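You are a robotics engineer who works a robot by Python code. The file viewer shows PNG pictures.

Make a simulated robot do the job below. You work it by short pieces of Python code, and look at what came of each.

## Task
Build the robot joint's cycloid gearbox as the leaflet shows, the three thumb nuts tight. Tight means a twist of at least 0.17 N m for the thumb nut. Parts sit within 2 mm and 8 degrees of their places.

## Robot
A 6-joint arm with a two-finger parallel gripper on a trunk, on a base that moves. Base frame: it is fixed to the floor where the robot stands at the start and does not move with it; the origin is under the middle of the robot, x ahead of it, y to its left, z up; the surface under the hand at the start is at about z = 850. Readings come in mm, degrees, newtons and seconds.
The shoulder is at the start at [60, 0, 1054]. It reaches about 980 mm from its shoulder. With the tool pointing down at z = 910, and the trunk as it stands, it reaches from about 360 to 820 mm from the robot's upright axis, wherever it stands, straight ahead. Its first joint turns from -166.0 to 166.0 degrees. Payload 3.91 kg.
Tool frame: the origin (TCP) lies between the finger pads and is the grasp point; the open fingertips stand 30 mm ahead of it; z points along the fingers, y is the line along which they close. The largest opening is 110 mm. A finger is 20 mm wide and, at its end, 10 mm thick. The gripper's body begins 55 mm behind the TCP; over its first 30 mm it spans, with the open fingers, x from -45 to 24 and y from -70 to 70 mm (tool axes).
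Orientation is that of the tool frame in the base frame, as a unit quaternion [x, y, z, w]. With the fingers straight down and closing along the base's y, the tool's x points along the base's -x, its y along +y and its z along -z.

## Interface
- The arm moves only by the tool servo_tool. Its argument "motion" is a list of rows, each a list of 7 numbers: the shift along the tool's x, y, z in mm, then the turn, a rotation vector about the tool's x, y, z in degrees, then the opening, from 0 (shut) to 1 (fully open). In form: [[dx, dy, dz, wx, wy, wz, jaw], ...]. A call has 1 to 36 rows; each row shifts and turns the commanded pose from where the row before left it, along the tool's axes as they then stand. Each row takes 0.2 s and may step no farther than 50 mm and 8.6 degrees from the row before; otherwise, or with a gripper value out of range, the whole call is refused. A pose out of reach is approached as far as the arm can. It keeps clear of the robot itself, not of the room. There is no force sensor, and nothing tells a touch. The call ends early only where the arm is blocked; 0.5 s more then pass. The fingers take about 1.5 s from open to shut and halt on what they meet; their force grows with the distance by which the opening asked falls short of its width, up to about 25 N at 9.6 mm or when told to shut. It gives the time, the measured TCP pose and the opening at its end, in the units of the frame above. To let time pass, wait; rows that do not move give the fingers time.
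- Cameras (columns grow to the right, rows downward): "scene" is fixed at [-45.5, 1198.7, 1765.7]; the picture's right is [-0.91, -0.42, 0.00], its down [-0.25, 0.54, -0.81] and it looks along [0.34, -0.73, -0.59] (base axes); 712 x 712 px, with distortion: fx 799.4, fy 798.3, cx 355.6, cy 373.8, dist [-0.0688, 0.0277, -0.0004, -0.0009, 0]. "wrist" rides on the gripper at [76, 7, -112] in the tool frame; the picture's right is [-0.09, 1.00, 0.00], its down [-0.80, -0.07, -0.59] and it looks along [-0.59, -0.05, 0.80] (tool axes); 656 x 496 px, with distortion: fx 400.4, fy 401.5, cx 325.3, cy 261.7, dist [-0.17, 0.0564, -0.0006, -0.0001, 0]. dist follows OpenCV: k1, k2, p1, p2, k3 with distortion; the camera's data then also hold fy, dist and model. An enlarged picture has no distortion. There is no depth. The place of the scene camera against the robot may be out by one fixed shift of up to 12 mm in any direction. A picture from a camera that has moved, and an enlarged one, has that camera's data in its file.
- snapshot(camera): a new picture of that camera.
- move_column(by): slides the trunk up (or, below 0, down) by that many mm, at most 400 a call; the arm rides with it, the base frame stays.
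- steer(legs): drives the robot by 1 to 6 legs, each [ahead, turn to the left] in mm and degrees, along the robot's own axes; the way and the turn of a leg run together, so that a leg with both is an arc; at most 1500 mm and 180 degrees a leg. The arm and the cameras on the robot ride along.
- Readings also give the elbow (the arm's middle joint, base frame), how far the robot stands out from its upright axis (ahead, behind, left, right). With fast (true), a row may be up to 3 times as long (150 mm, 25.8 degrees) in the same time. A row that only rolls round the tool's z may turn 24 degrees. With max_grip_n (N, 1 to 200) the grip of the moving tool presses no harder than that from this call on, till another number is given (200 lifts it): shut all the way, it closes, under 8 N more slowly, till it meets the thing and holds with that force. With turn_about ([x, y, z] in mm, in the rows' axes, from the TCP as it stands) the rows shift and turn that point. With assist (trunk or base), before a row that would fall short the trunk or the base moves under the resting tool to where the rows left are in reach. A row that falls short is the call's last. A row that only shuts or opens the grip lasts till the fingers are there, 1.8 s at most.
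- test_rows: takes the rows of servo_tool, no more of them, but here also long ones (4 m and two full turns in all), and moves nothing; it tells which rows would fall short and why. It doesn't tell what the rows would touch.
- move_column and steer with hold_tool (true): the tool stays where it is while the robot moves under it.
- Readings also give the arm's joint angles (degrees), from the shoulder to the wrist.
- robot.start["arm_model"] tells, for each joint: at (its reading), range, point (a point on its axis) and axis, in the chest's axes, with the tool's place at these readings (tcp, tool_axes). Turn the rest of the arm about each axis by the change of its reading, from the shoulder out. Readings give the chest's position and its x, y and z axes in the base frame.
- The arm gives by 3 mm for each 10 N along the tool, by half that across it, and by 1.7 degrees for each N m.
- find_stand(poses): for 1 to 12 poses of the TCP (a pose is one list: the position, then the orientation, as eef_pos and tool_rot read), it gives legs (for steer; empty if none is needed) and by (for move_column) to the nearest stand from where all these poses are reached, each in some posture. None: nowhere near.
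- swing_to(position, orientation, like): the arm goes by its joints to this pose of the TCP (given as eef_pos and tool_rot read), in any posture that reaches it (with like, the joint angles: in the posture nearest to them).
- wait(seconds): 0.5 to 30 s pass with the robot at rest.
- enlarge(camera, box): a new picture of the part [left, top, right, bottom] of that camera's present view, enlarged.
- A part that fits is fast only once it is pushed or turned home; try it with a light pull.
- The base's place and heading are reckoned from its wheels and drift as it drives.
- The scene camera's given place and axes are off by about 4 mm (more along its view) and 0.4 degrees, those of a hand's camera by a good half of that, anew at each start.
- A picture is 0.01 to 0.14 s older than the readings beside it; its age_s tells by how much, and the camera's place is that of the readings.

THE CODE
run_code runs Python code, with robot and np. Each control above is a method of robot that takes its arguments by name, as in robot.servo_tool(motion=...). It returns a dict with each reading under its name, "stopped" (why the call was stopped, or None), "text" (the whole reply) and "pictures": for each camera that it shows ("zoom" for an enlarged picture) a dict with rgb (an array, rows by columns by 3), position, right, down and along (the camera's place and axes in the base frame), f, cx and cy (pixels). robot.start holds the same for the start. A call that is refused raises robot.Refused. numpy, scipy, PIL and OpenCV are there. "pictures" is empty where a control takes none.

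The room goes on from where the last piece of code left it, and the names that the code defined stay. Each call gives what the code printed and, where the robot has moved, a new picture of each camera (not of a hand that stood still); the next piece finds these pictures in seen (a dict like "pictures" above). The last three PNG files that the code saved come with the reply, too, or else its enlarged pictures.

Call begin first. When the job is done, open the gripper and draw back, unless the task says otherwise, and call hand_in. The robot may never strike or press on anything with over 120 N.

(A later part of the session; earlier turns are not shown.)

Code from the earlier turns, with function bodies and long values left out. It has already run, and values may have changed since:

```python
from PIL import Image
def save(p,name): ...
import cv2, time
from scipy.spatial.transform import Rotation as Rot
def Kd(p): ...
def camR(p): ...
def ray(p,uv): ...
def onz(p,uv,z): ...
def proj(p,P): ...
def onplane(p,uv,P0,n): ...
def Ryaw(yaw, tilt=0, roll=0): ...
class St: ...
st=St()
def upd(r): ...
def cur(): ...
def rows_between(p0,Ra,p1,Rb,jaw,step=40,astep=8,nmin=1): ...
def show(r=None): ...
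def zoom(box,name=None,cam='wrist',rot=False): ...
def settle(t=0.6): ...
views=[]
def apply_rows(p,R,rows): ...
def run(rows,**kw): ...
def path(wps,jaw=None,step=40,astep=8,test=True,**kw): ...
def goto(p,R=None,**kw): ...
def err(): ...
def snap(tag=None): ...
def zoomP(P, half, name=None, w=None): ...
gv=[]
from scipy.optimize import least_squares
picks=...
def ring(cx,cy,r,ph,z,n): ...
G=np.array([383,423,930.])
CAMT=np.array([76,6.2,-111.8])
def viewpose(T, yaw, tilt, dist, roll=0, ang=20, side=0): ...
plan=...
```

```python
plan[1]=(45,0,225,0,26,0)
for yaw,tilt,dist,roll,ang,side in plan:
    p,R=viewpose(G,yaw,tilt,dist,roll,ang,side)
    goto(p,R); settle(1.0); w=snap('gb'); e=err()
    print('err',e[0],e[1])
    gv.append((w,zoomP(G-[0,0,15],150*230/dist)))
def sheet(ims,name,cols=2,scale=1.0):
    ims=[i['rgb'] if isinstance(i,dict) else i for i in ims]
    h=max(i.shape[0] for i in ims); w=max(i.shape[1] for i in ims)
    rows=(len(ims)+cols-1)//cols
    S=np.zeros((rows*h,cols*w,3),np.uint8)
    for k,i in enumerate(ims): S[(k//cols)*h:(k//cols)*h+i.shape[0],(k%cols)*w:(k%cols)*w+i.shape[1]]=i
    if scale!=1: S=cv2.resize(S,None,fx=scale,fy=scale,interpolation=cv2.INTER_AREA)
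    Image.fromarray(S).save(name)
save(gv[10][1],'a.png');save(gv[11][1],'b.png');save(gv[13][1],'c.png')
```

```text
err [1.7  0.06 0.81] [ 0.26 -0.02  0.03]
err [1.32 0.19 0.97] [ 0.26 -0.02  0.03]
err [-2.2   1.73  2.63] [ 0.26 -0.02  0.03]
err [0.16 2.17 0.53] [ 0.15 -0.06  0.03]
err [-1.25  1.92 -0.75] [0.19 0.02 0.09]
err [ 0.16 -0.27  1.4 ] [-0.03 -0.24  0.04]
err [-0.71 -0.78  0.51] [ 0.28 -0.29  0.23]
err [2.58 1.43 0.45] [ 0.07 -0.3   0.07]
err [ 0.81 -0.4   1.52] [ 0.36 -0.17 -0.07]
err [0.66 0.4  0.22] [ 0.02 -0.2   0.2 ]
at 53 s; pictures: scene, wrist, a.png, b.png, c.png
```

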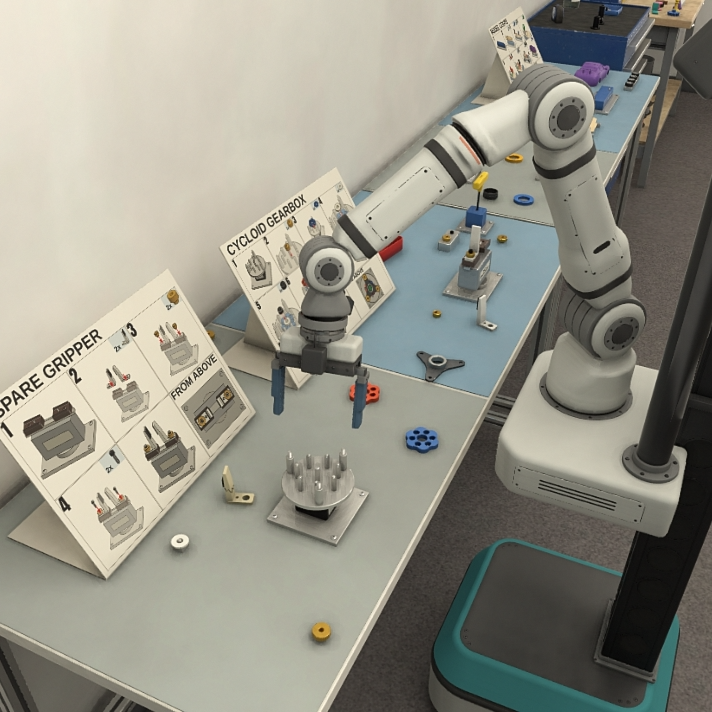

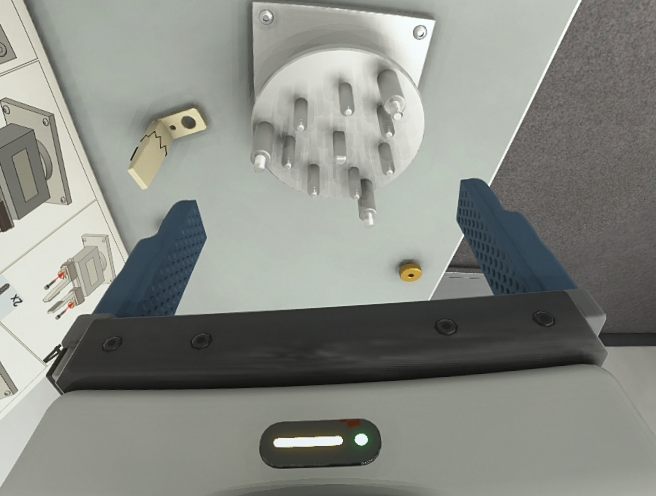

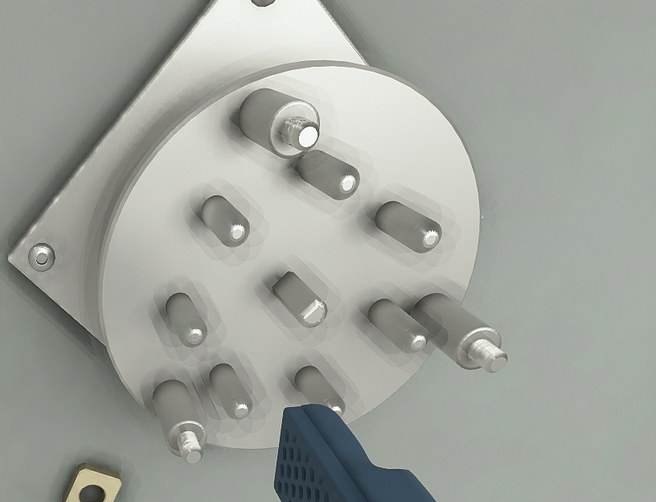

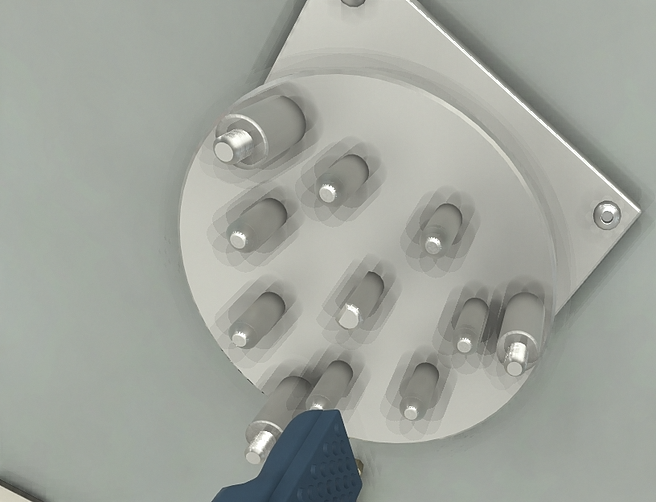

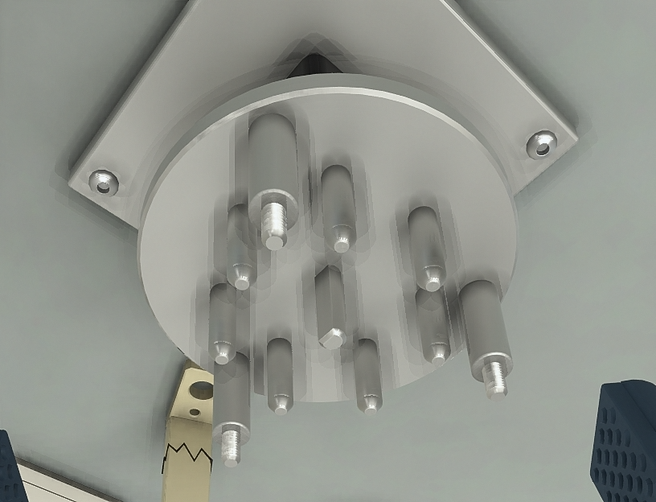

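```python
picks[10]=dict(pin=[(348,183),(432,238),(418,341),(241,411),(196,337),(237,235)],stud=[(308,137),(498,365),(192,456)],screw=[(41,257)])
picks[11]=dict(pin=[(327,193),(433,244),(464,345),(411,412),(239,339),(238,240)],stud=[(223,152),(514,368),(253,457)],screw=[(607,215)])
picks[13]=dict(pin=[(342,245),(433,284),(439,359),(373,409),(280,410),(224,359),(241,284)],stud=[(274,243),(497,395),(232,463)],screw=[(103,185),(543,148)])
def pproj(c,P):
    # pinhole projection for an enlarged picture; c=(pos,R,f,cx,cy)
    q=(np.atleast_2d(P)-c[0])@c[1]
    return np.c_[c[2]*q[:,0]/q[:,2]+c[3],c[2]*q[:,1]/q[:,2]+c[4]]
def cam_of(z,d=None):
    pos=np.array(z['position'],float); R=Rot.from_matrix(camR(z)).as_matrix()
    if d is not None:
        pos=pos+R@d[:3]; R=R@Rot.from_rotvec(np.radians(d[3:6])).as_matrix()
    return (pos,R,z['f'],z['cx'],z['cy'])
def model(x):
    return dict(pin=ring(x[0],x[1],x[3],x[2]-90,x[4],7),stud=ring(x[0],x[1],x[5],x[2],x[6],3),screw=ring(x[0],x[1],x[7],x[2]+45,x[8],4))
ks=list(picks)
def res(x):
    M=model(x); out=[]
    for i,k in enumerate(ks):
        d=x[15+6*i:21+6*i]; c=cam_of(gv[k][1],d+x[9:15])
        for n in M:
            uv=pproj(c,M[n])
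            for q in picks[k][n]:
                e=uv-np.array(q); out+=list(e[np.argmin((e**2).sum(1))]/0.7)
        out+=list(d[:3]/0.7)+list(d[3:]/0.13)
    out+=list(x[9:12]/2)+list(x[12:15]/0.25)
    return np.array(out)
x0=np.r_[383,423,0,30,945,44,960,70.7,858,np.zeros(6+6*len(ks))]
s=least_squares(res,x0); print(s.x[:9],s.x[9:15],np.sqrt(np.mean(s.fun**2))); print(s.x[15:].reshape(-1,6))
print(np.sqrt(np.diag(np.linalg.inv(s.jac.T@s.jac)))[:15])
```

```text
[384.04 423.48  -0.11  31.67 934.88  46.58 948.76  71.57 856.08] [-1.4  -3.44 -4.97 -0.02  0.04 -0.08] 1.2797449472174662
[[-0.36  0.24  0.47  0.03 -0.02 -0.02]
 [ 0.08 -0.22  0.21 -0.12  0.06  0.02]
 [-0.4  -0.48  0.32  0.18 -0.01 -0.05]
 [ 1.09 -0.05 -0.84 -0.11  0.11  0.  ]
 [-0.55  0.47 -0.29 -0.08 -0.08  0.01]
 [-0.03 -0.39 -0.49  0.09 -0.05  0.02]]
[0.42 0.42 0.19 0.19 1.63 0.29 1.6  0.46 1.94 0.51 1.02 1.48 0.1  0.13 0.15]
at 53 s; pictures: none, as the robot has not moved
```

```python
from scipy.ndimage import map_coordinates, gaussian_filter
def fimg(z):
    if '_f' not in z: z['_f']=np.stack([gaussian_filter(z['rgb'][...,i].astype(np.float32),0.7) for i in range(3)],-1)
    return z['_f']
def circ(cx,cy,r,z,n=40,a0=0,a1=360):
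    a=np.radians(a0+(np.arange(n)+0.5)*(a1-a0)/n)
    return np.c_[cx+r*np.cos(a),cy+r*np.sin(a),np.full(n,z)], np.c_[-np.sin(a),np.cos(a),np.zeros(n)]
def sil(cx,cy,r,z0,z1,cam,n=8):
    v=cam[:2]-np.array([cx,cy]); D=np.linalg.norm(v); b=np.arctan2(v[1],v[0]); t=np.arccos(min(r/D,0.999))
    zs=np.linspace(z0,z1,n); P=[]
    for s in (-1,1): P.append(np.c_[np.full(n,cx+r*np.cos(b+s*t)),np.full(n,cy+r*np.sin(b+s*t)),zs])
    P=np.vstack(P); return P,np.tile([0,0,1.],(2*n,1))
def seg(A,B,n=10):
    A=np.array(A,float);B=np.array(B,float); t=(np.arange(n)+.5)/n
    return A+t[:,None]*(B-A), np.tile((B-A)/np.linalg.norm(B-A),(n,1))
def cat(L): return np.vstack([l[0] for l in L]),np.vstack([l[1] for l in L])
def occluded(P,cam,solids,eps=0.15):
    occ=np.zeros(len(P),bool); d=cam-P
    for (cx,cy,r,z0,z1) in solids:
        t0=np.clip((z0+eps-P[:,2])/d[:,2],0,1); t1=np.clip((z1-eps-P[:,2])/d[:,2],0,1)
        o=P[:,:2]-[cx,cy]; t=np.clip(-(o*d[:,:2]).sum(1)/((d[:,:2]**2).sum(1)+1e-9),t0,t1)
        occ|=(t1>t0)&(np.linalg.norm(o+t[:,None]*d[:,:2],axis=1)<r-eps)
    return occ
def edges(z,c,P,T,rng,mask=None,minG=3.0):
    uv=pproj(c,P); t=pproj(c,P+0.1*T)-uv; t/=np.linalg.norm(t,axis=1,keepdims=True)+1e-12; n=np.c_[-t[:,1],t[:,0]]
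    I=fimg(z); H,W=I.shape[:2]
    s=np.arange(-rng-1,rng+1.01,0.25); prof=0
    for k in (-1,0,1):
        X=uv[:,None,:]+s[None,:,None]*n[:,None,:]+k*t[:,None,:]
        prof=prof+np.stack([map_coordinates(I[...,i],[X[...,1],X[...,0]],order=1,mode='nearest') for i in range(3)],-1)/3
    g=np.linalg.norm(prof[:,4:]-prof[:,:-4],axis=2)/np.sqrt(3); ss=s[2:-2]
    pk=np.zeros_like(g,bool); pk[:,1:-1]=(g[:,1:-1]>=g[:,:-2])&(g[:,1:-1]>=g[:,2:])
    sc=np.where(pk,g*np.exp(-0.5*(ss/(0.7*rng))**2),0); j=np.clip(sc.argmax(1),1,g.shape[1]-2); ii=np.arange(len(P))
    a,b,cc=g[ii,j-1],g[ii,j],g[ii,j+1]; off=ss[j]+0.25*np.clip(0.5*(a-cc)/(a-2*b+cc-1e-9),-1,1)
    ok=(b>minG)&(sc.max(1)>0)&(uv[:,0]>rng+2)&(uv[:,0]<W-rng-2)&(uv[:,1]>rng+2)&(uv[:,1]<H-rng-2)
    if mask is not None:
        ok&=~mask[np.clip(uv[:,1].astype(int),0,H-1),np.clip(uv[:,0].astype(int),0,W-1)]
    return uv+off[:,None]*n,n,ok,b
def fingermask(z,grow=7):
    if '_m' not in z:
        I=fimg(z); m=((I[...,2]-I[...,0]>14)&(I[...,2]<135)&(I[...,2]-I[...,1]<38))
        m=cv2.morphologyEx(m.astype(np.uint8),cv2.MORPH_OPEN,np.ones((5,5),np.uint8))
        z['_m']=cv2.dilate(m,np.ones((2*grow+1,2*grow+1),np.uint8))>0
    return z['_m']
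def overlay(z,c,Ps,name=None,sc=2,cols=[(255,0,0),(0,255,0),(255,0,255),(0,255,255),(255,255,0)],crop=None):
    im=cv2.resize(z['rgb'],None,fx=sc,fy=sc,interpolation=cv2.INTER_CUBIC).copy()
    if not isinstance(Ps,list): Ps=[Ps]
    for k,P in enumerate(Ps):
        uv=pproj(c,P) if P.shape[1]==3 else P
        for u,v in uv:
            if abs(u)<5000 and abs(v)<5000: cv2.circle(im,(int(round(((u+.5)*sc-.5)*16)),int(round(((v+.5)*sc-.5)*16))),16,cols[k%len(cols)],-1,cv2.LINE_AA,4)
    if crop: im=im[crop[1]*sc:crop[3]*sc,crop[0]*sc:crop[2]*sc]
    if name: Image.fromarray(im).save(name)
    return im
GP=dict(cx=384.04,cy=423.48,ph=-0.11,Rp=31.67,ztip=934.9,Rs=46.6,zst=948.8,rp=4,zpl=905,rtip=1.7,rpost=6,zpost=938,rsttip=2.0,Rpl=56,rs=3)
def gbmodel(g,cam):
    L=[];sol=[]
    for x,y,_ in ring(g['cx'],g['cy'],g['Rp'],g['ph']-90,0,7):
        L+=[circ(x,y,g['rtip'],g['ztip'],10),sil(x,y,g['rp'],g['zpl']+2,g['ztip']-6,cam,6),circ(x,y,g['rp'],g['zpl'],16)]
        sol+=[(x,y,g['rp'],g['zpl']-1,g['ztip']-3),(x,y,g['rtip'],g['zpl'],g['ztip'])]
    for x,y,_ in ring(g['cx'],g['cy'],g['Rs'],g['ph'],0,3):
        L+=[circ(x,y,g['rsttip'],g['zst'],12),sil(x,y,g['rpost'],g['zpl']+2,g['zpost']-2,cam,8),circ(x,y,g['rpost'],g['zpl'],24),circ(x,y,g['rpost'],g['zpost'],24)]
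        sol+=[(x,y,g['rpost'],g['zpl']-1,g['zpost']),(x,y,g['rs'],g['zpl'],g['zst']-1)]
    L+=[circ(g['cx'],g['cy'],g['Rpl'],g['zpl'],90)]
    sol+=[(g['cx'],g['cy'],4,g['zpl'],g['ztip'])]
    P,T=cat(L); return P,T,sol
HE=s.x[9:15].copy(); dv={k:s.x[15+6*i:21+6*i] for i,k in enumerate(ks)}
for k,nm in ((13,'a.png'),(11,'b.png')):
    c=cam_of(gv[k][1],HE+dv[k]); P,T,sol=gbmodel(GP,c[0]); overlay(gv[k][1],c,P[~occluded(P,c[0],sol)],nm)
```

```text
at 53 s; pictures: a.png, b.png
```

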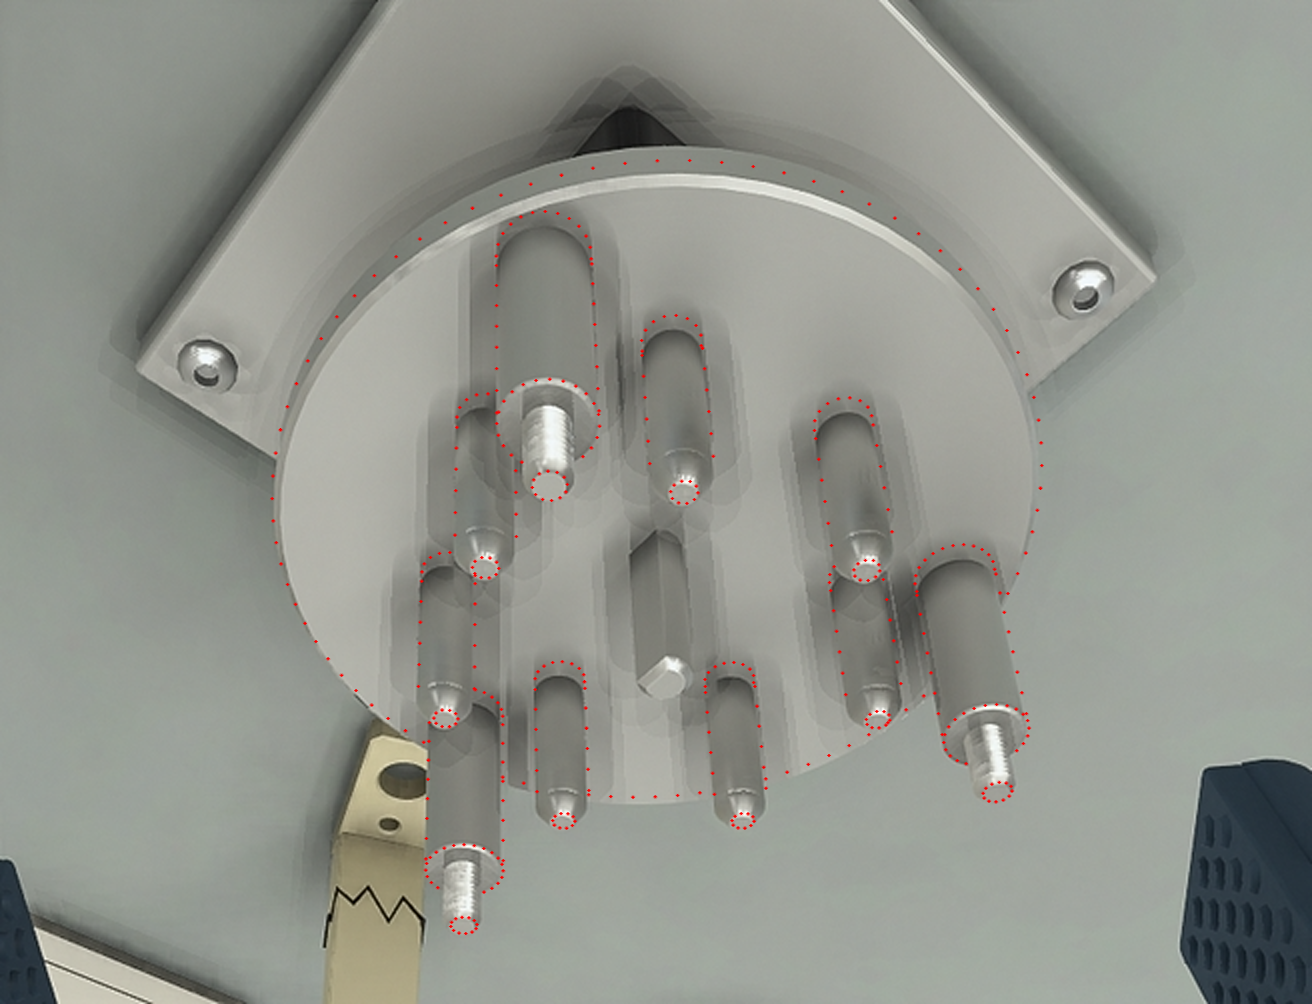

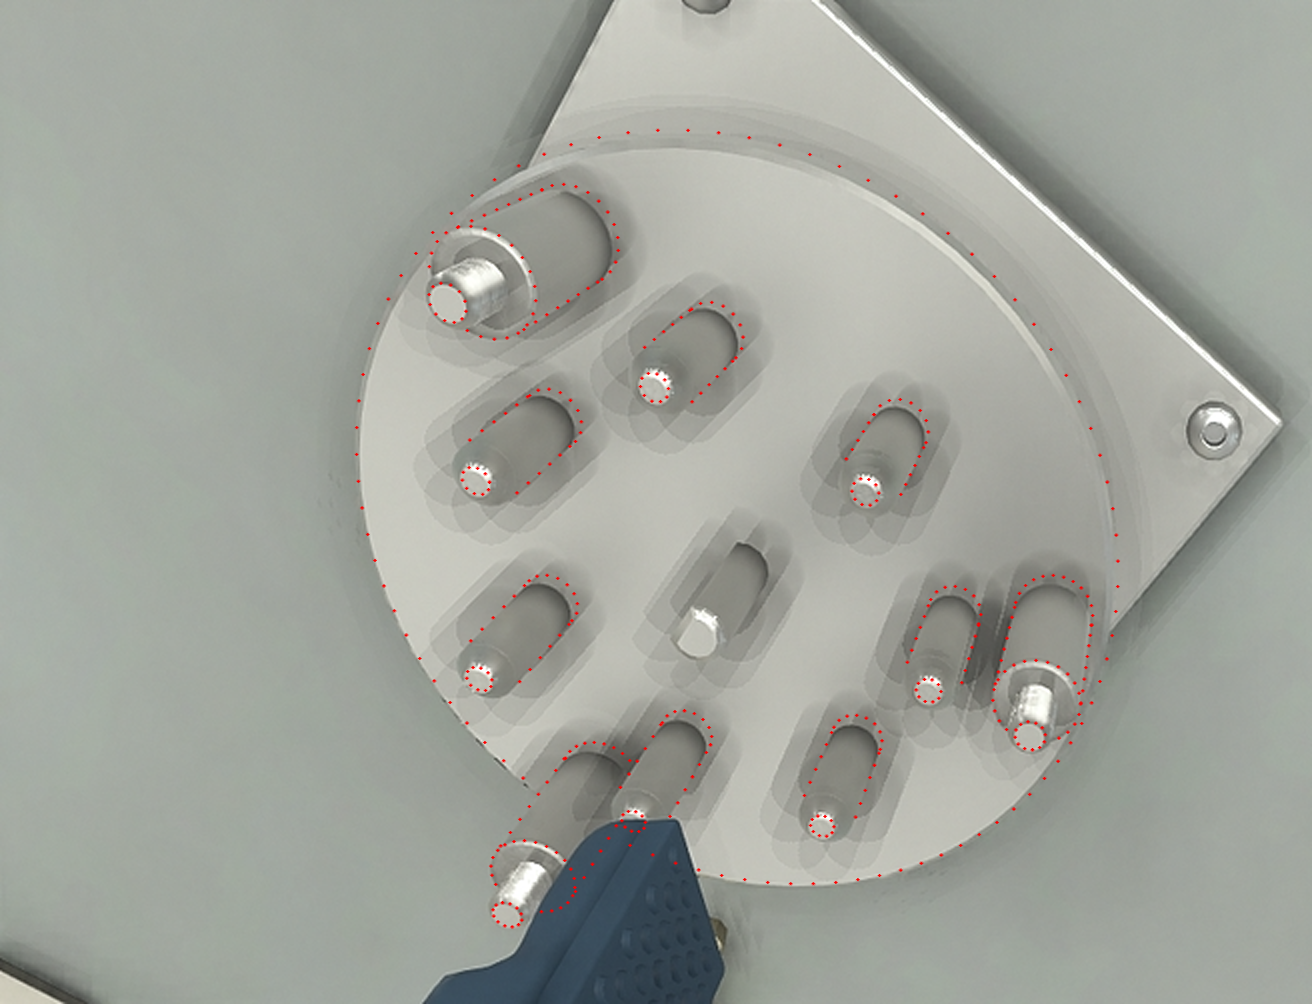

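```python
GP.update(zpl=908,Rpl=55.3,zrim=907.5,zbot=903)
def gbmodel(g,cam,base=True):
    L=[];sol=[]
    for x,y,_ in ring(g['cx'],g['cy'],g['Rp'],g['ph']-90,0,7):
        L+=[circ(x,y,g['rtip'],g['ztip'],10),sil(x,y,g['rp'],g['zpl']+2,g['ztip']-6,cam,6),circ(x,y,g['rp'],g['zpl'],16)]
        sol+=[(x,y,g['rp'],g['zpl']-1,g['ztip']-3),(x,y,g['rtip'],g['zpl'],g['ztip'])]
    for x,y,_ in ring(g['cx'],g['cy'],g['Rs'],g['ph'],0,3):
        L+=[circ(x,y,g['rsttip'],g['zst'],12),sil(x,y,g['rpost'],g['zpl']+2,g['zpost']-2,cam,8),circ(x,y,g['rpost'],g['zpl'],24),circ(x,y,g['rpost'],g['zpost'],24)]
        sol+=[(x,y,g['rpost'],g['zpl']-1,g['zpost']),(x,y,g['rs'],g['zpl'],g['zst']-1)]
    b=np.degrees(np.arctan2(cam[1]-g['cy'],cam[0]-g['cx']))
    L+=[circ(g['cx'],g['cy'],g['Rpl'],g['zrim'],60,b+70,b+290)]
    sol+=[(g['cx'],g['cy'],4,g['zpl'],g['ztip'])]
    P,T=cat(L); return P,T,sol
def coarse(z,c,P,T,rng=12):
    # image shift that best lays the model on the edges
    I=fimg(z).mean(2); gy,gx=np.gradient(gaussian_filter(I,0.7))
    uv=pproj(c,P); t=pproj(c,P+0.1*T)-uv; t/=np.linalg.norm(t,axis=1,keepdims=True); n=np.c_[-t[:,1],t[:,0]]
    best=(-1,0,0); H,W=I.shape
    for du in range(-rng,rng+1):
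        for dv_ in range(-rng,rng+1):
            u=np.clip(np.round(uv[:,0]+du).astype(int),0,W-1); v=np.clip(np.round(uv[:,1]+dv_).astype(int),0,H-1)
            sc=np.minimum(np.abs(gx[v,u]*n[:,0]+gy[v,u]*n[:,1]),8).sum()
            if sc>best[0]: best=(sc,du,dv_)
    D=np.mean(((P-c[0])@c[1])[:,2])
    return np.array([-best[1]*D/c[2],-best[2]*D/c[2],0,0,0,0])
def fitcam(z,d0,modelf,prior=None,sp=(1.0,0.15),rngs=(4,3,2,2),do_coarse=True,mask=True,crng=12):
    d=np.array(d0,float); prior=d.copy() if prior is None else prior
    m=fingermask(z) if mask is True else mask
    sc=z['f']/900
    if do_coarse:
        c=cam_of(z,d); P,T,sol=modelf(c[0]); v=~occluded(P,c[0],sol); d=d+coarse(z,c,P[v],T[v],crng)
    for rng in rngs:
        c=cam_of(z,d); P,T,sol=modelf(c[0]); v=~occluded(P,c[0],sol); P,T=P[v],T[v]
        q,n,ok,g=edges(z,c,P,T,rng*max(1,sc**0.5),m); P,q,n=P[ok],q[ok],n[ok]
        def f(x):
            e=((pproj(cam_of(z,x),P)-q)*n).sum(1)/0.6
            e=np.sign(e)*np.sqrt(np.log1p(e*e))
            return np.r_[e*0.5,(x-prior)[:3]/sp[0],(x-prior)[3:]/sp[1]]
        d=least_squares(f,d).x
    e=((pproj(cam_of(z,d),P)-q)*n).sum(1)
    return d,np.median(np.abs(e)),len(e)
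t0=time.time()
D=[]
for k,(w,z) in enumerate(gv):
    d,e,n=fitcam(z,HE,lambda cam:gbmodel(GP,cam),sp=(2,0.2)); D.append(d); print(k,d-HE,round(e,2),n)
print(time.time()-t0)
```

```text
0 [-0.33 -0.23  0.2  -0.02  0.   -0.05] 0.37 430
1 [-0.09 -0.94 -0.3  -0.11  0.01  0.04] 0.39 422
2 [ 0.    0.08 -0.17 -0.03  0.05  0.04] 0.35 423
3 [ 0.64 -0.57  0.44 -0.05  0.03 -0.06] 0.36 430
4 [-0.38  0.08  0.01  0.01  0.08 -0.01] 0.35 438
5 [-0.56 -1.6  -0.48 -0.11  0.09  0.03] 0.46 410
6 [ 0.47  0.27 -0.11  0.01  0.11 -0.06] 0.38 425
7 [-0.24 -0.49 -0.91 -0.07  0.06 -0.05] 0.38 428
8 [ 1.04 -0.41  0.41 -0.01 -0.02 -0.02] 0.34 444
9 [ 1.26 -0.43 -0.85 -0.12 -0.01 -0.02] 0.35 436
10 [ 0.91  0.74 -1.08  0.08  0.15 -0.03] 0.29 404
11 [-0.27  0.49 -0.49 -0.02 -0.1  -0.07] 0.27 391
12 [0.59 1.06 0.64 0.07 0.09 0.03] 0.3 438
13 [-0.19 -0.78 -0.48  0.02  0.06 -0.06] 0.39 397
14 [ 2.95 -0.07 -0.28 -0.04 -0.01 -0.03] 0.3 435
15 [-1.25 -0.93  0.01 -0.1   0.09  0.06] 0.33 426
16 [ 1.08 -0.83 -2.15 -0.02  0.06  0.03] 0.32 426
17 [ 0.04 -1.09  0.5  -0.1   0.01 -0.13] 0.32 423
5.04326868057251
at 53 s; pictures: none, as the robot has not moved
```

```python
from scipy.sparse import lil_matrix
keys=['cx','cy','ph','Rp','ztip','Rs','zst','rp','zpl','rtip','rpost','zpost','rsttip','Rpl','zrim']
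def BA(GP,D,HE,rng=2):
    obs=[]
    for (w,z),d in zip(gv,D):
        c=cam_of(z,d); P,T,sol=gbmodel(GP,c[0]); v=~occluded(P,c[0],sol)
        q,n,ok,g=edges(z,c,P,T,rng,fingermask(z)); ok&=v; obs.append((ok,q[ok],n[ok],c[0]))
    nk=len(keys); N=len(gv)
    def f(x):
        g=dict(GP); g.update(zip(keys,x[:nk])); he=x[nk:nk+6]; out=[]
        for i,((w,z),(ok,q,n,cp)) in enumerate(zip(gv,obs)):
            d=x[nk+6+6*i:nk+12+6*i]; P=gbmodel(g,cp)[0][ok]
            e=((pproj(cam_of(z,d),P)-q)*n).sum(1)/0.5; e=np.sign(e)*np.sqrt(np.log1p(e*e))*0.6
            out+=[e,(d-he)[:3]/0.8,(d-he)[3:]/0.12]
        return np.concatenate(out+[he[:3]/3,he[3:]/0.25])
    x0=np.r_[[GP[k] for k in keys],HE,np.concatenate(D)]
    m=len(f(x0)); S=lil_matrix((m,len(x0)),dtype=int); S[:,:nk+6]=1; r=0
    for i,o in enumerate(obs):
        l=len(o[1])+6; S[r:r+l,nk+6+6*i:nk+12+6*i]=1; r+=l
    from scipy.optimize._numdiff import approx_derivative, group_columns
    gr=group_columns(S)
    jac=lambda x: approx_derivative(f,x,method='2-point',abs_step=1e-4,sparsity=(S,gr)).toarray()
    s=least_squares(f,x0,jac=jac,max_nfev=15)
    g=dict(GP); g.update(zip(keys,s.x[:nk]))
    return g,list(s.x[nk+6:].reshape(-1,6)),s.x[nk:nk+6],np.sqrt(np.diag(np.linalg.inv(s.jac.T@s.jac)))[:nk+6]
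t0=time.time()
for it in range(3):
    GP,D,HE,sd=BA(GP,D,HE); print({k:round(float(v),2) for k,v in GP.items()},HE,time.time()-t0)
print(sd)
for (w,z),d in zip(gv,D):
    c=cam_of(z,d)
    print(d-HE,'| cam in cmd',z['cR'].T@(c[0]-z['cp']),np.degrees(Rot.from_matrix(z['cR'].T@c[1]).as_rotvec()),'| in read',z['R'].T@(c[0]-z['tcp']),np.degrees(Rot.from_matrix(z['R'].T@c[1]).as_rotvec()))
```

```text
{'cx': 383.93, 'cy': 423.24, 'ph': 0.06, 'Rp': 31.85, 'ztip': 938.0, 'Rs': 46.78, 'zst': 952.09, 'rp': 3.97, 'zpl': 910.83, 'rtip': 1.91, 'rpost': 5.96, 'zpost': 941.04, 'rsttip': 1.94, 'Rpl': 55.79, 'rs': 3.0, 'zrim': 909.01, 'zbot': 903.0} [-1.43 -1.18 -8.44  0.09  0.18 -0.23] 16.72281551361084
{'cx': 383.95, 'cy': 423.22, 'ph': 0.07, 'Rp': 31.86, 'ztip': 937.83, 'Rs': 46.78, 'zst': 952.05, 'rp': 3.97, 'zpl': 910.74, 'rtip': 1.95, 'rpost': 5.96, 'zpost': 940.99, 'rsttip': 1.94, 'Rpl': 55.79, 'rs': 3.0, 'zrim': 908.85, 'zbot': 903.0} [-1.5  -1.08 -8.36  0.12  0.2  -0.23] 32.46501588821411
{'cx': 383.97, 'cy': 423.21, 'ph': 0.07, 'Rp': 31.86, 'ztip': 937.82, 'Rs': 46.77, 'zst': 952.06, 'rp': 3.97, 'zpl': 910.75, 'rtip': 1.96, 'rpost': 5.96, 'zpost': 941.0, 'rsttip': 1.94, 'Rpl': 55.77, 'rs': 3.0, 'zrim': 908.86, 'zbot': 903.0} [-1.51 -1.06 -8.34  0.12  0.19 -0.23] 48.084251165390015
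[0.31 0.32 0.12 0.17 1.   0.25 1.   0.02 1.02 0.01 0.03 1.   0.01 0.3  1.02 0.36 0.74 1.4  0.03 0.08 0.1 ]
[-0.73  0.04  0.46  0.04 -0.03 -0.03] | cam in cmd [  80.67    3.91 -117.51] [-27.74 -30.08  91.35] | in read [  81.47    5.04 -118.42] [-27.42 -29.93  91.29]
[-0.37 -0.34 -0.   -0.01 -0.06  0.03] | cam in cmd [  81.14    4.82 -118.06] [-27.8  -30.01  90.89] | in read [  81.25    2.91 -117.08] [-27.54 -29.94  91.26]
[-0.09  0.37  0.2  -0.04 -0.05  0.02] | cam in cmd [  80.16    5.33 -118.25] [-27.63 -29.61  91.05] | in read [  79.7     4.58 -117.  ] [-27.56 -30.11  91.24]
[ 0.25 -0.27  0.68  0.01  0.   -0.05] | cam in cmd [  81.97    4.59 -116.93] [-27.86 -30.13  91.03] | in read [  81.84    4.47 -117.65] [-27.49 -30.06  91.21]
[-0.65 -0.09  0.09 -0.02  0.06  0.03] | cam in cmd [  82.72    3.44 -117.42] [-27.9  -30.08  91.1 ] | in read [  82.88    4.38 -118.14] [-27.65 -30.08  91.08]
[-0.15 -1.13 -0.12  0.02 -0.04  0.02] | cam in cmd [  81.85    5.73 -117.63] [-27.31 -29.87  91.24] | in read [  83.03    5.17 -117.4 ] [-27.58 -29.87  91.35]
[ 0.16  0.33 -0.    0.03  0.09 -0.02] | cam in cmd [  83.57    5.79 -117.46] [-27.53 -30.35  91.  ] | in read [  82.95    5.42 -117.53] [-27.48 -30.03  91.28]
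[-0.63 -0.19 -0.72 -0.01  0.02 -0.03] | cam in cmd [  81.74    4.71 -117.72] [-27.83 -30.03  91.13] | in read [  82.76    5.52 -117.88] [-27.54 -30.02  91.14]
[ 0.49 -0.09  0.31 -0.05 -0.02  0.  ] | cam in cmd [  82.25    3.33 -118.06] [-27.86 -30.06  91.13] | in read [  83.1     4.87 -117.51] [-27.57 -30.05  91.13]
[ 0.65  0.18 -0.74  0.02 -0.01  0.01] | cam in cmd [  81.9     2.81 -118.93] [-27.8  -29.99  91.15] | in read [  82.57    4.   -118.23] [-27.51 -29.98  91.15]
[ 0.52  0.85 -0.85  0.03  0.06 -0.05] | cam in cmd [  82.36    5.74 -119.47] [-27.85 -30.03  91.12] | in read [  81.63    3.34 -117.11] [-27.56 -30.02  91.12]
[-0.63  0.43 -0.58 -0.02 -0.06 -0.02] | cam in cmd [  81.71    4.86 -118.  ] [-27.85 -30.02  91.15] | in read [  83.04    3.61 -117.68] [-27.67 -29.96  91.19]
[ 0.34 -0.07  0.27  0.01  0.02 -0.01] | cam in cmd [  80.93    4.58 -117.06] [-27.87 -29.83  91.1 ] | in read [  81.38    2.76 -117.77] [-27.66 -29.87  91.21]
[-0.55  0.46  0.31  0.08  0.03 -0.02] | cam in cmd [  82.28    3.62 -118.88] [-27.67 -30.07  91.05] | in read [  82.42    3.74 -117.78] [-27.65 -29.87  91.23]
[ 1.13  0.01  0.1  -0.03  0.05 -0.01] | cam in cmd [  83.65    4.08 -117.76] [-28.05 -30.31  91.16] | in read [  81.65    4.39 -117.96] [-27.67 -29.98  91.31]
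[-0.21 -0.73  0.25 -0.04 -0.05  0.09] | cam in cmd [  79.98    3.64 -118.03] [-27.59 -30.05  91.  ] | in read [  82.36    4.14 -117.65] [-27.51 -29.8   91.24]
[ 0.61  0.25 -1.31  0.05  0.04  0.04] | cam in cmd [  80.7     4.76 -118.48] [-27.85 -29.94  91.42] | in read [  81.54    5.6  -117.43] [-27.49 -30.01  91.19]
[-0.24 -0.07  1.07 -0.02 -0.   -0.06] | cam in cmd [  83.1     3.73 -118.07] [-27.59 -29.95  90.95] | in read [  83.43    4.52 -117.92] [-27.66 -29.93  91.23]
at 53 s; pictures: none, as the robot has not moved
```

```python
CT=np.mean([z['R'].T@(cam_of(z,d)[0]-z['tcp']) for (w,z),d in zip(gv,D)],0)
CR=Rot.from_matrix([z['R'].T@cam_of(z,d)[1] for (w,z),d in zip(gv,D)]).mean().as_matrix()
CT0=np.mean([z['R'].T@(cam_of(z)[0]-z['tcp']) for (w,z),d in zip(gv,D)],0)
CR0=Rot.from_matrix([z['R'].T@cam_of(z)[1] for (w,z),d in zip(gv,D)]).mean().as_matrix()
print(CT,CT0)
def toolcam(z): return (CT,CR,z['f'],z['cx'],z['cy'])
zl=zoom([130,170,250,260]); zr=zoom([415,155,535,245])
for z,sg,nm in ((zl,-1,'a.png'),(zr,1,'b.png')):
    y=sg*55
    P=cat([seg((10,y,30),(-10,y,30),20),seg((10,y,30),(10,y,0),30),seg((-10,y,30),(-10,y,0),30),seg((10,y,30),(10,y+sg*10,30),10)])[0]
    overlay(z,toolcam(z),[P,pproj((CT0,CR0,z['f'],z['cx'],z['cy']),P)],nm,sc=2)
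```

```text
[  82.17    4.36 -117.68] [  76.22    5.36 -111.58]
at 53 s; pictures: a.png, b.png
```

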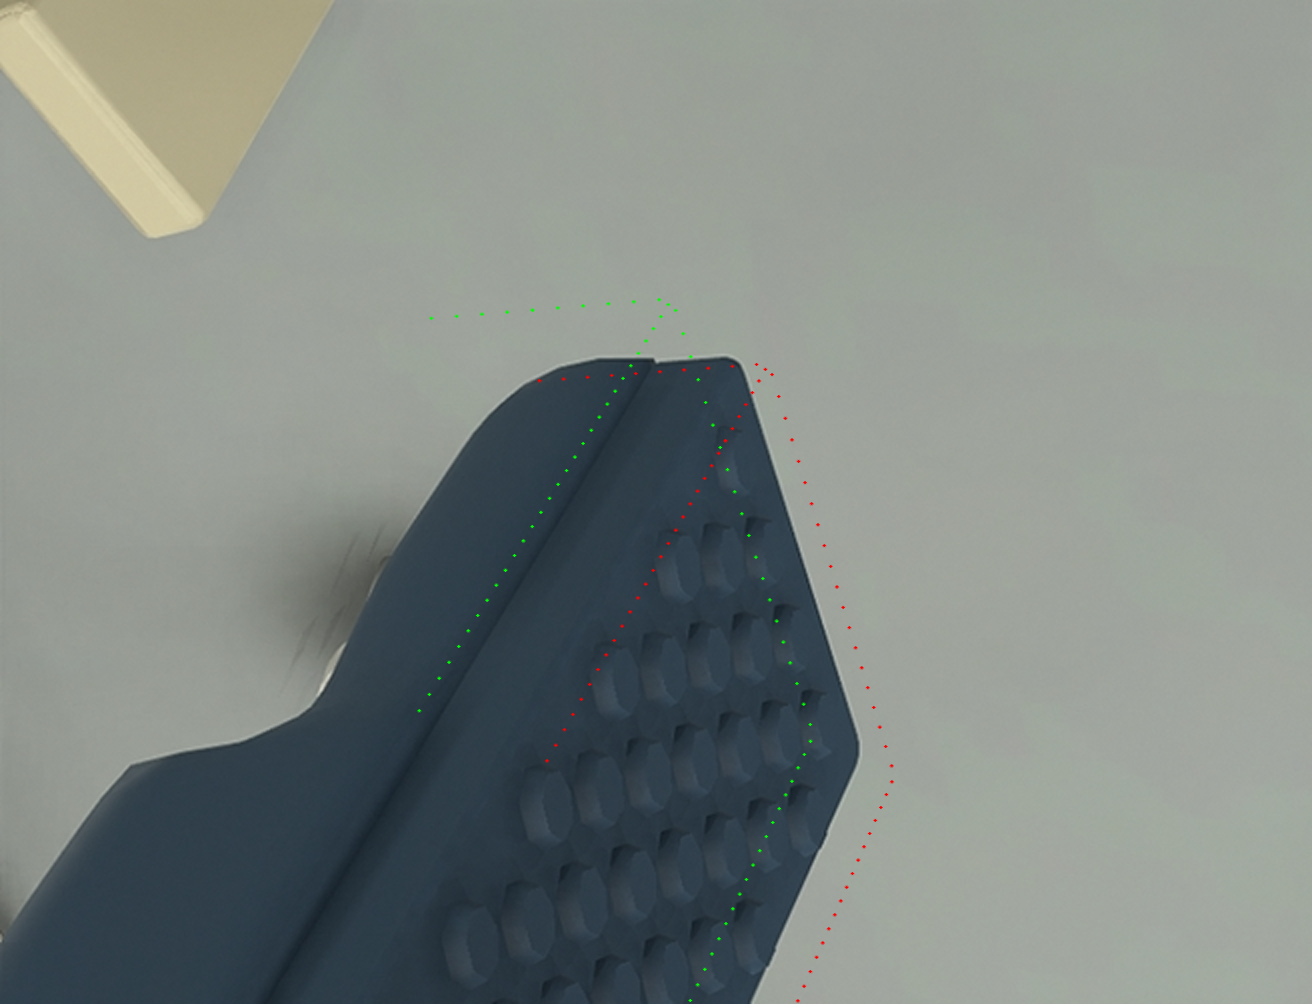

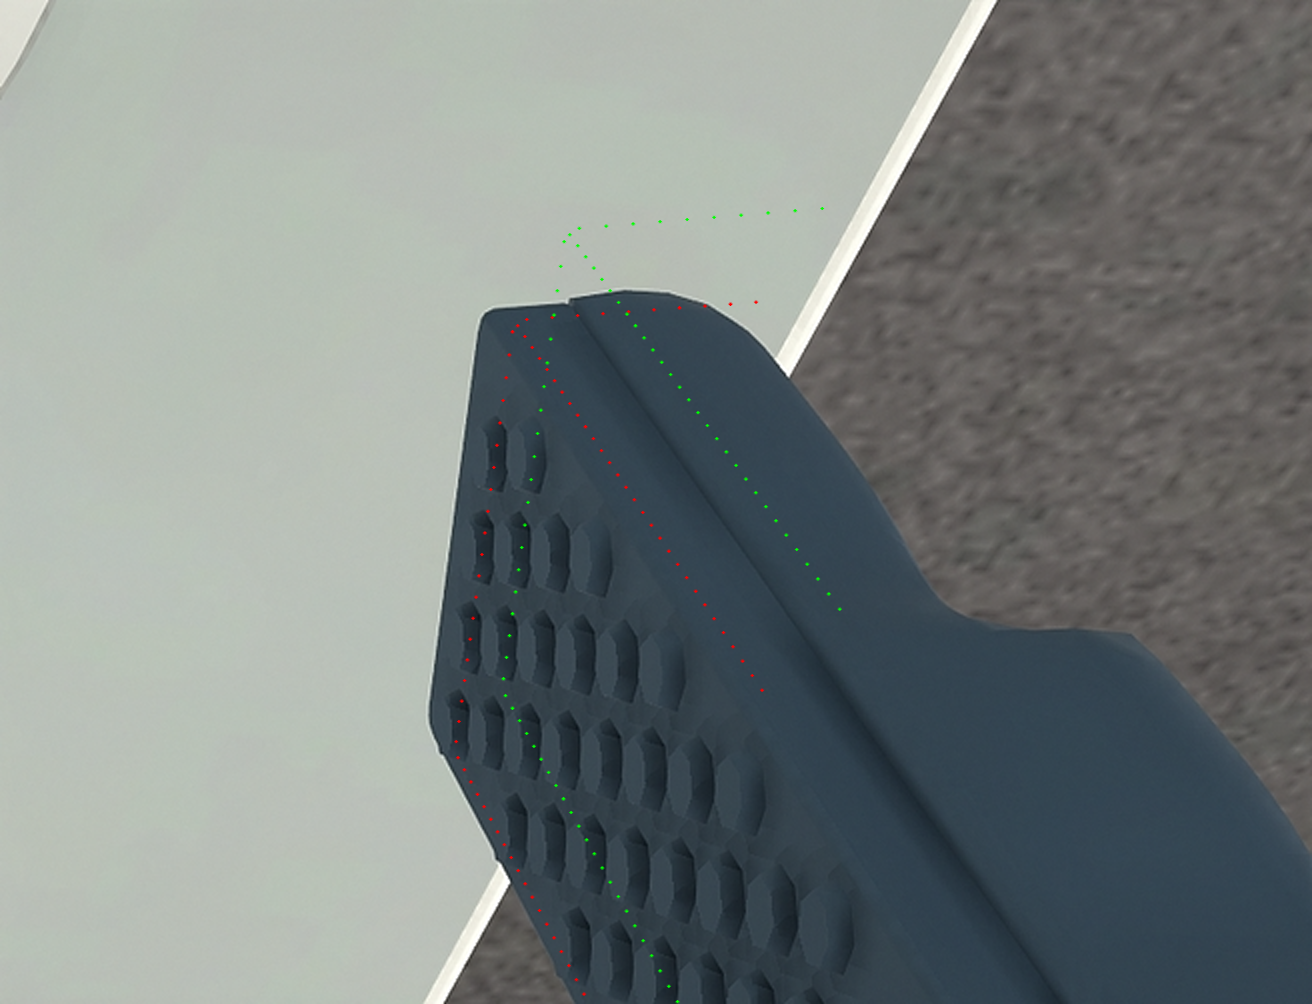

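```python
C=np.array([GP['cx'],GP['cy']])
HE0=HE.copy()
def gbview(half=150,name=None,show_=False,modelf=None):
    w=snap('gb'); z=zoomP([C[0],C[1],922],half,name)
    d,e,n=fitcam(z,HE,modelf or (lambda cam:gbmodel(GP,cam)))
    w['d']=d; z['d']=d
    return w,z,d,e,n
def dshape(cx,cy,r,flat,ang,z,n=24):
    t=np.degrees(np.arccos(flat/r)); a=np.radians(ang)
    A=(cx+r*np.cos(np.radians(ang+t)),cy+r*np.sin(np.radians(ang+t)),z); B=(cx+r*np.cos(np.radians(ang-t)),cy+r*np.sin(np.radians(ang-t)),z)
    return cat([circ(cx,cy,r,z,n,ang+t,ang+360-t),seg(A,B,n//2)])
sv=[]
for yaw,tilt,dist,ang in [(90,0,215,26),(0,0,215,26),(135,10,215,24)]:
    p,R=viewpose([C[0],C[1],930],yaw,tilt,dist,0,ang,0); goto(p,R); settle(1.0)
    w,z,d,e,n=gbview(); print(p,d-HE,e,n)
    zz=zoomP([C[0],C[1],925],45); zz['d']=d; sv.append(zz)
for zz,nm in zip(sv,('a.png','b.png','c.png')):
    overlay(zz,cam_of(zz,zz['d']),[dshape(C[0],C[1],4,2.5,-90,GP['zpl'])[0],dshape(C[0],C[1],4,2.5,-90,936)[0]],nm,crop=(150,60,500,450))
```

```text
[ 390.17  404.96 1011.44] [-0.71  0.59 -0.01  0.02 -0.01 -0.04] 0.19461734273795261 422
[ 365.72  417.01 1011.44] [-0.34 -0.24  0.18  0.03  0.02 -0.05] 0.1859314783893558 432
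[ 385.93  430.01 1015.31] [ 0.39 -0.12 -0.1  -0.07  0.06 -0.  ] 0.19126283692520452 436
at 63 s; pictures: scene, wrist, a.png, b.png, c.png
```

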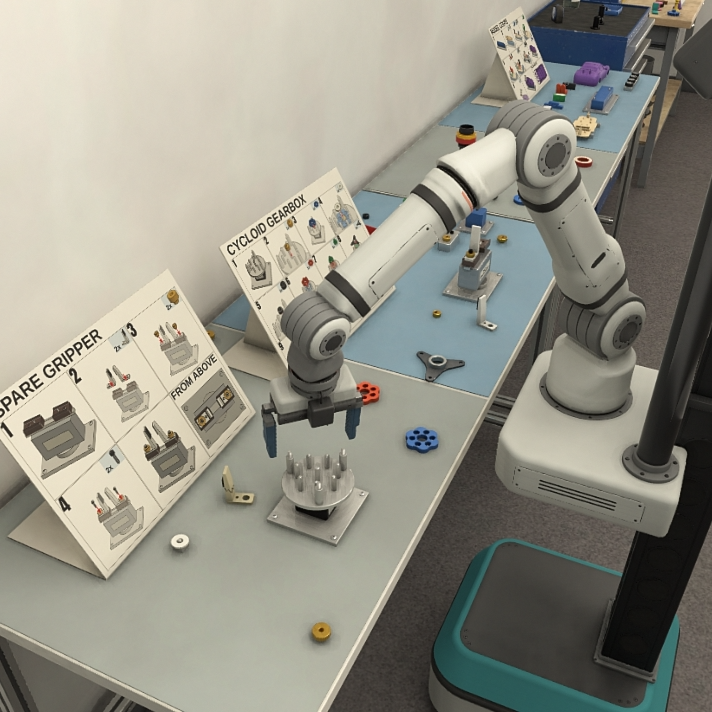

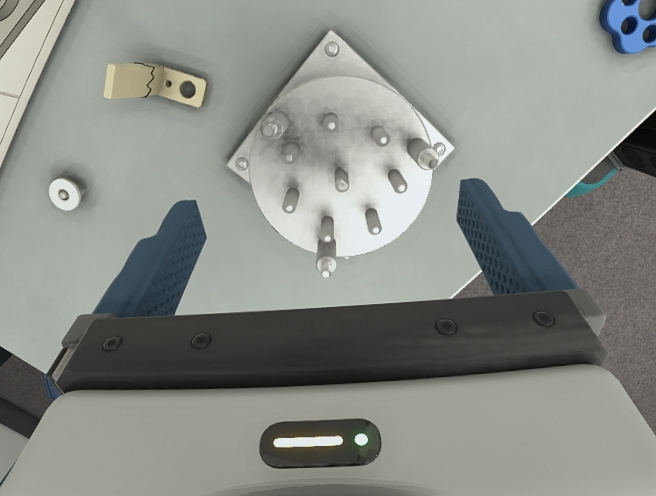

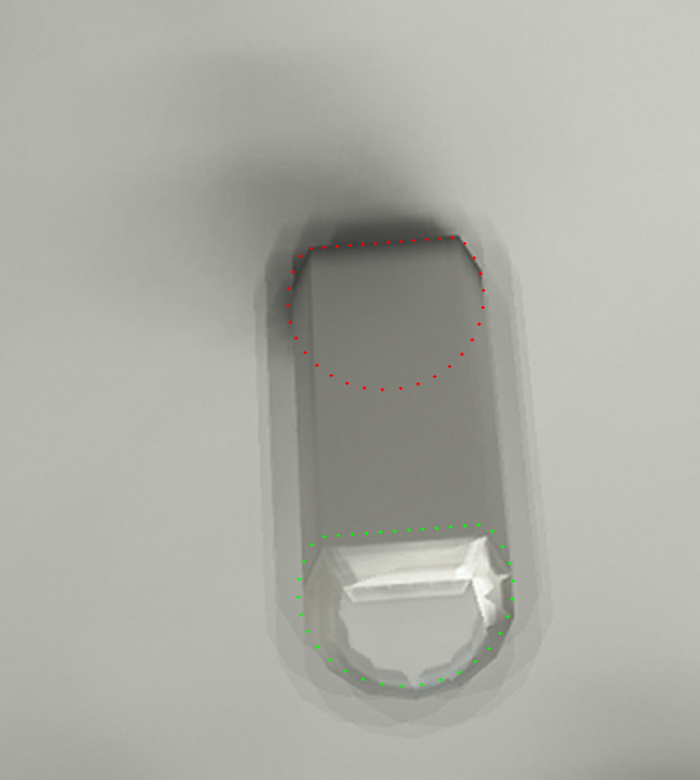

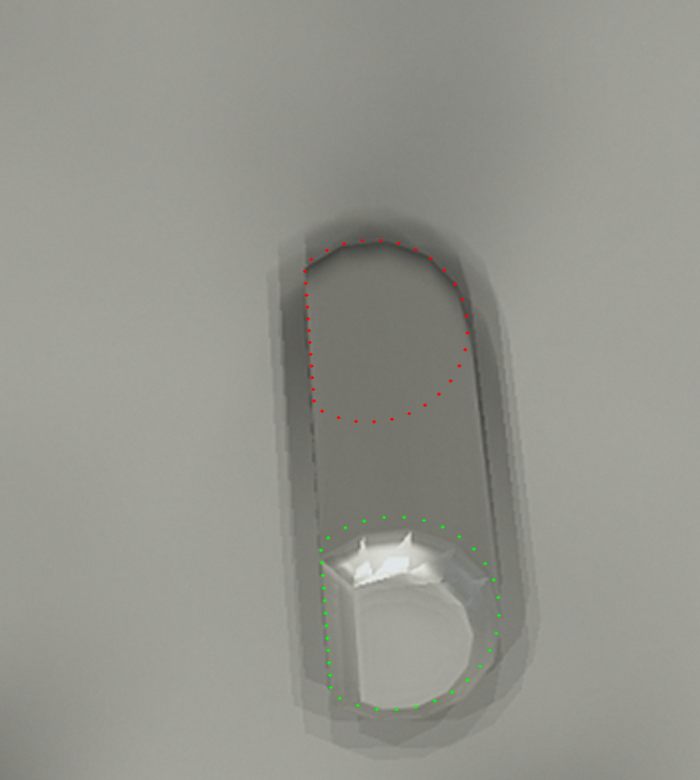

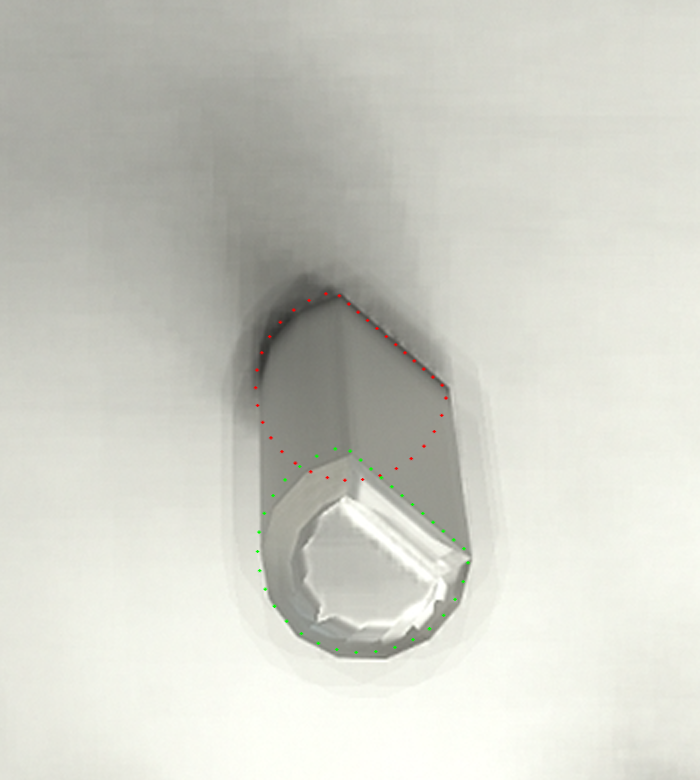

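```python
CAMT=CT.copy()
def wcam(z):
    if 'd' in z: return cam_of(z,z['d'])
    c=cam_of(z,HE); p2=z['tcp']+z['R']@CT; R2=z['R']@CR
    R=Rot.from_matrix([c[1],R2]).mean().as_matrix()
    return ((c[0]+p2)/2,R,)+c[2:]
def wtool(z):
    c=wcam(z); R=c[1]@CR.T; return c[0]-R@CT,R
def backz(c,uv,zz):
    uv=np.atleast_2d(np.array(uv,float)); v=np.c_[(uv[:,0]-c[3])/c[2],(uv[:,1]-c[4])/c[2],np.ones(len(uv))]@c[1].T
    o=c[0]+v*((zz-c[0][2])/v[:,2])[:,None]; return o[0] if len(o)==1 else o
def zoomP(P,half,name=None,w=None):
    w=w or views[-1]
    c=wcam(w); ww=dict(w); ww['position']=c[0]; ww['right'],ww['down'],ww['along']=c[1].T
    u,v=proj(ww,P); hv=half*496/656
    u=min(max(u,half),656-half); v=min(max(v,hv),496-hv)
    z=zoom([u-half,v-hv,u+half,v+hv],name)
    for k in ('tcp','R','cp','cR','J','d'):
        if k in w: z[k]=w[k]
    return z
def look(T,yaw,tilt=0,dist=230,ang=22,half=80,side=0,roll=0,via=None,**kw):
    p,R=viewpose(T,yaw,tilt,dist,roll,ang,side)
    path((via or [])+[(p,R)],**kw); settle(1.0); snap(); return zoomP(T,half)
PV={}
goto([400,400,1050],Ryaw(45))
PV['blue']=[look([300,204,858],45,10,260,20,80)]
PV['blue'].append(look([300,204,858],90,0,230,24,80))
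PV['red']=[look([446,127,858],45,10,230,20,80)]
PV['red'].append(look([446,127,858],0,0,230,24,80))
sheet(PV['blue']+PV['red'],'a.png')
```

```text
at 77 s; pictures: scene, wrist, a.png
```

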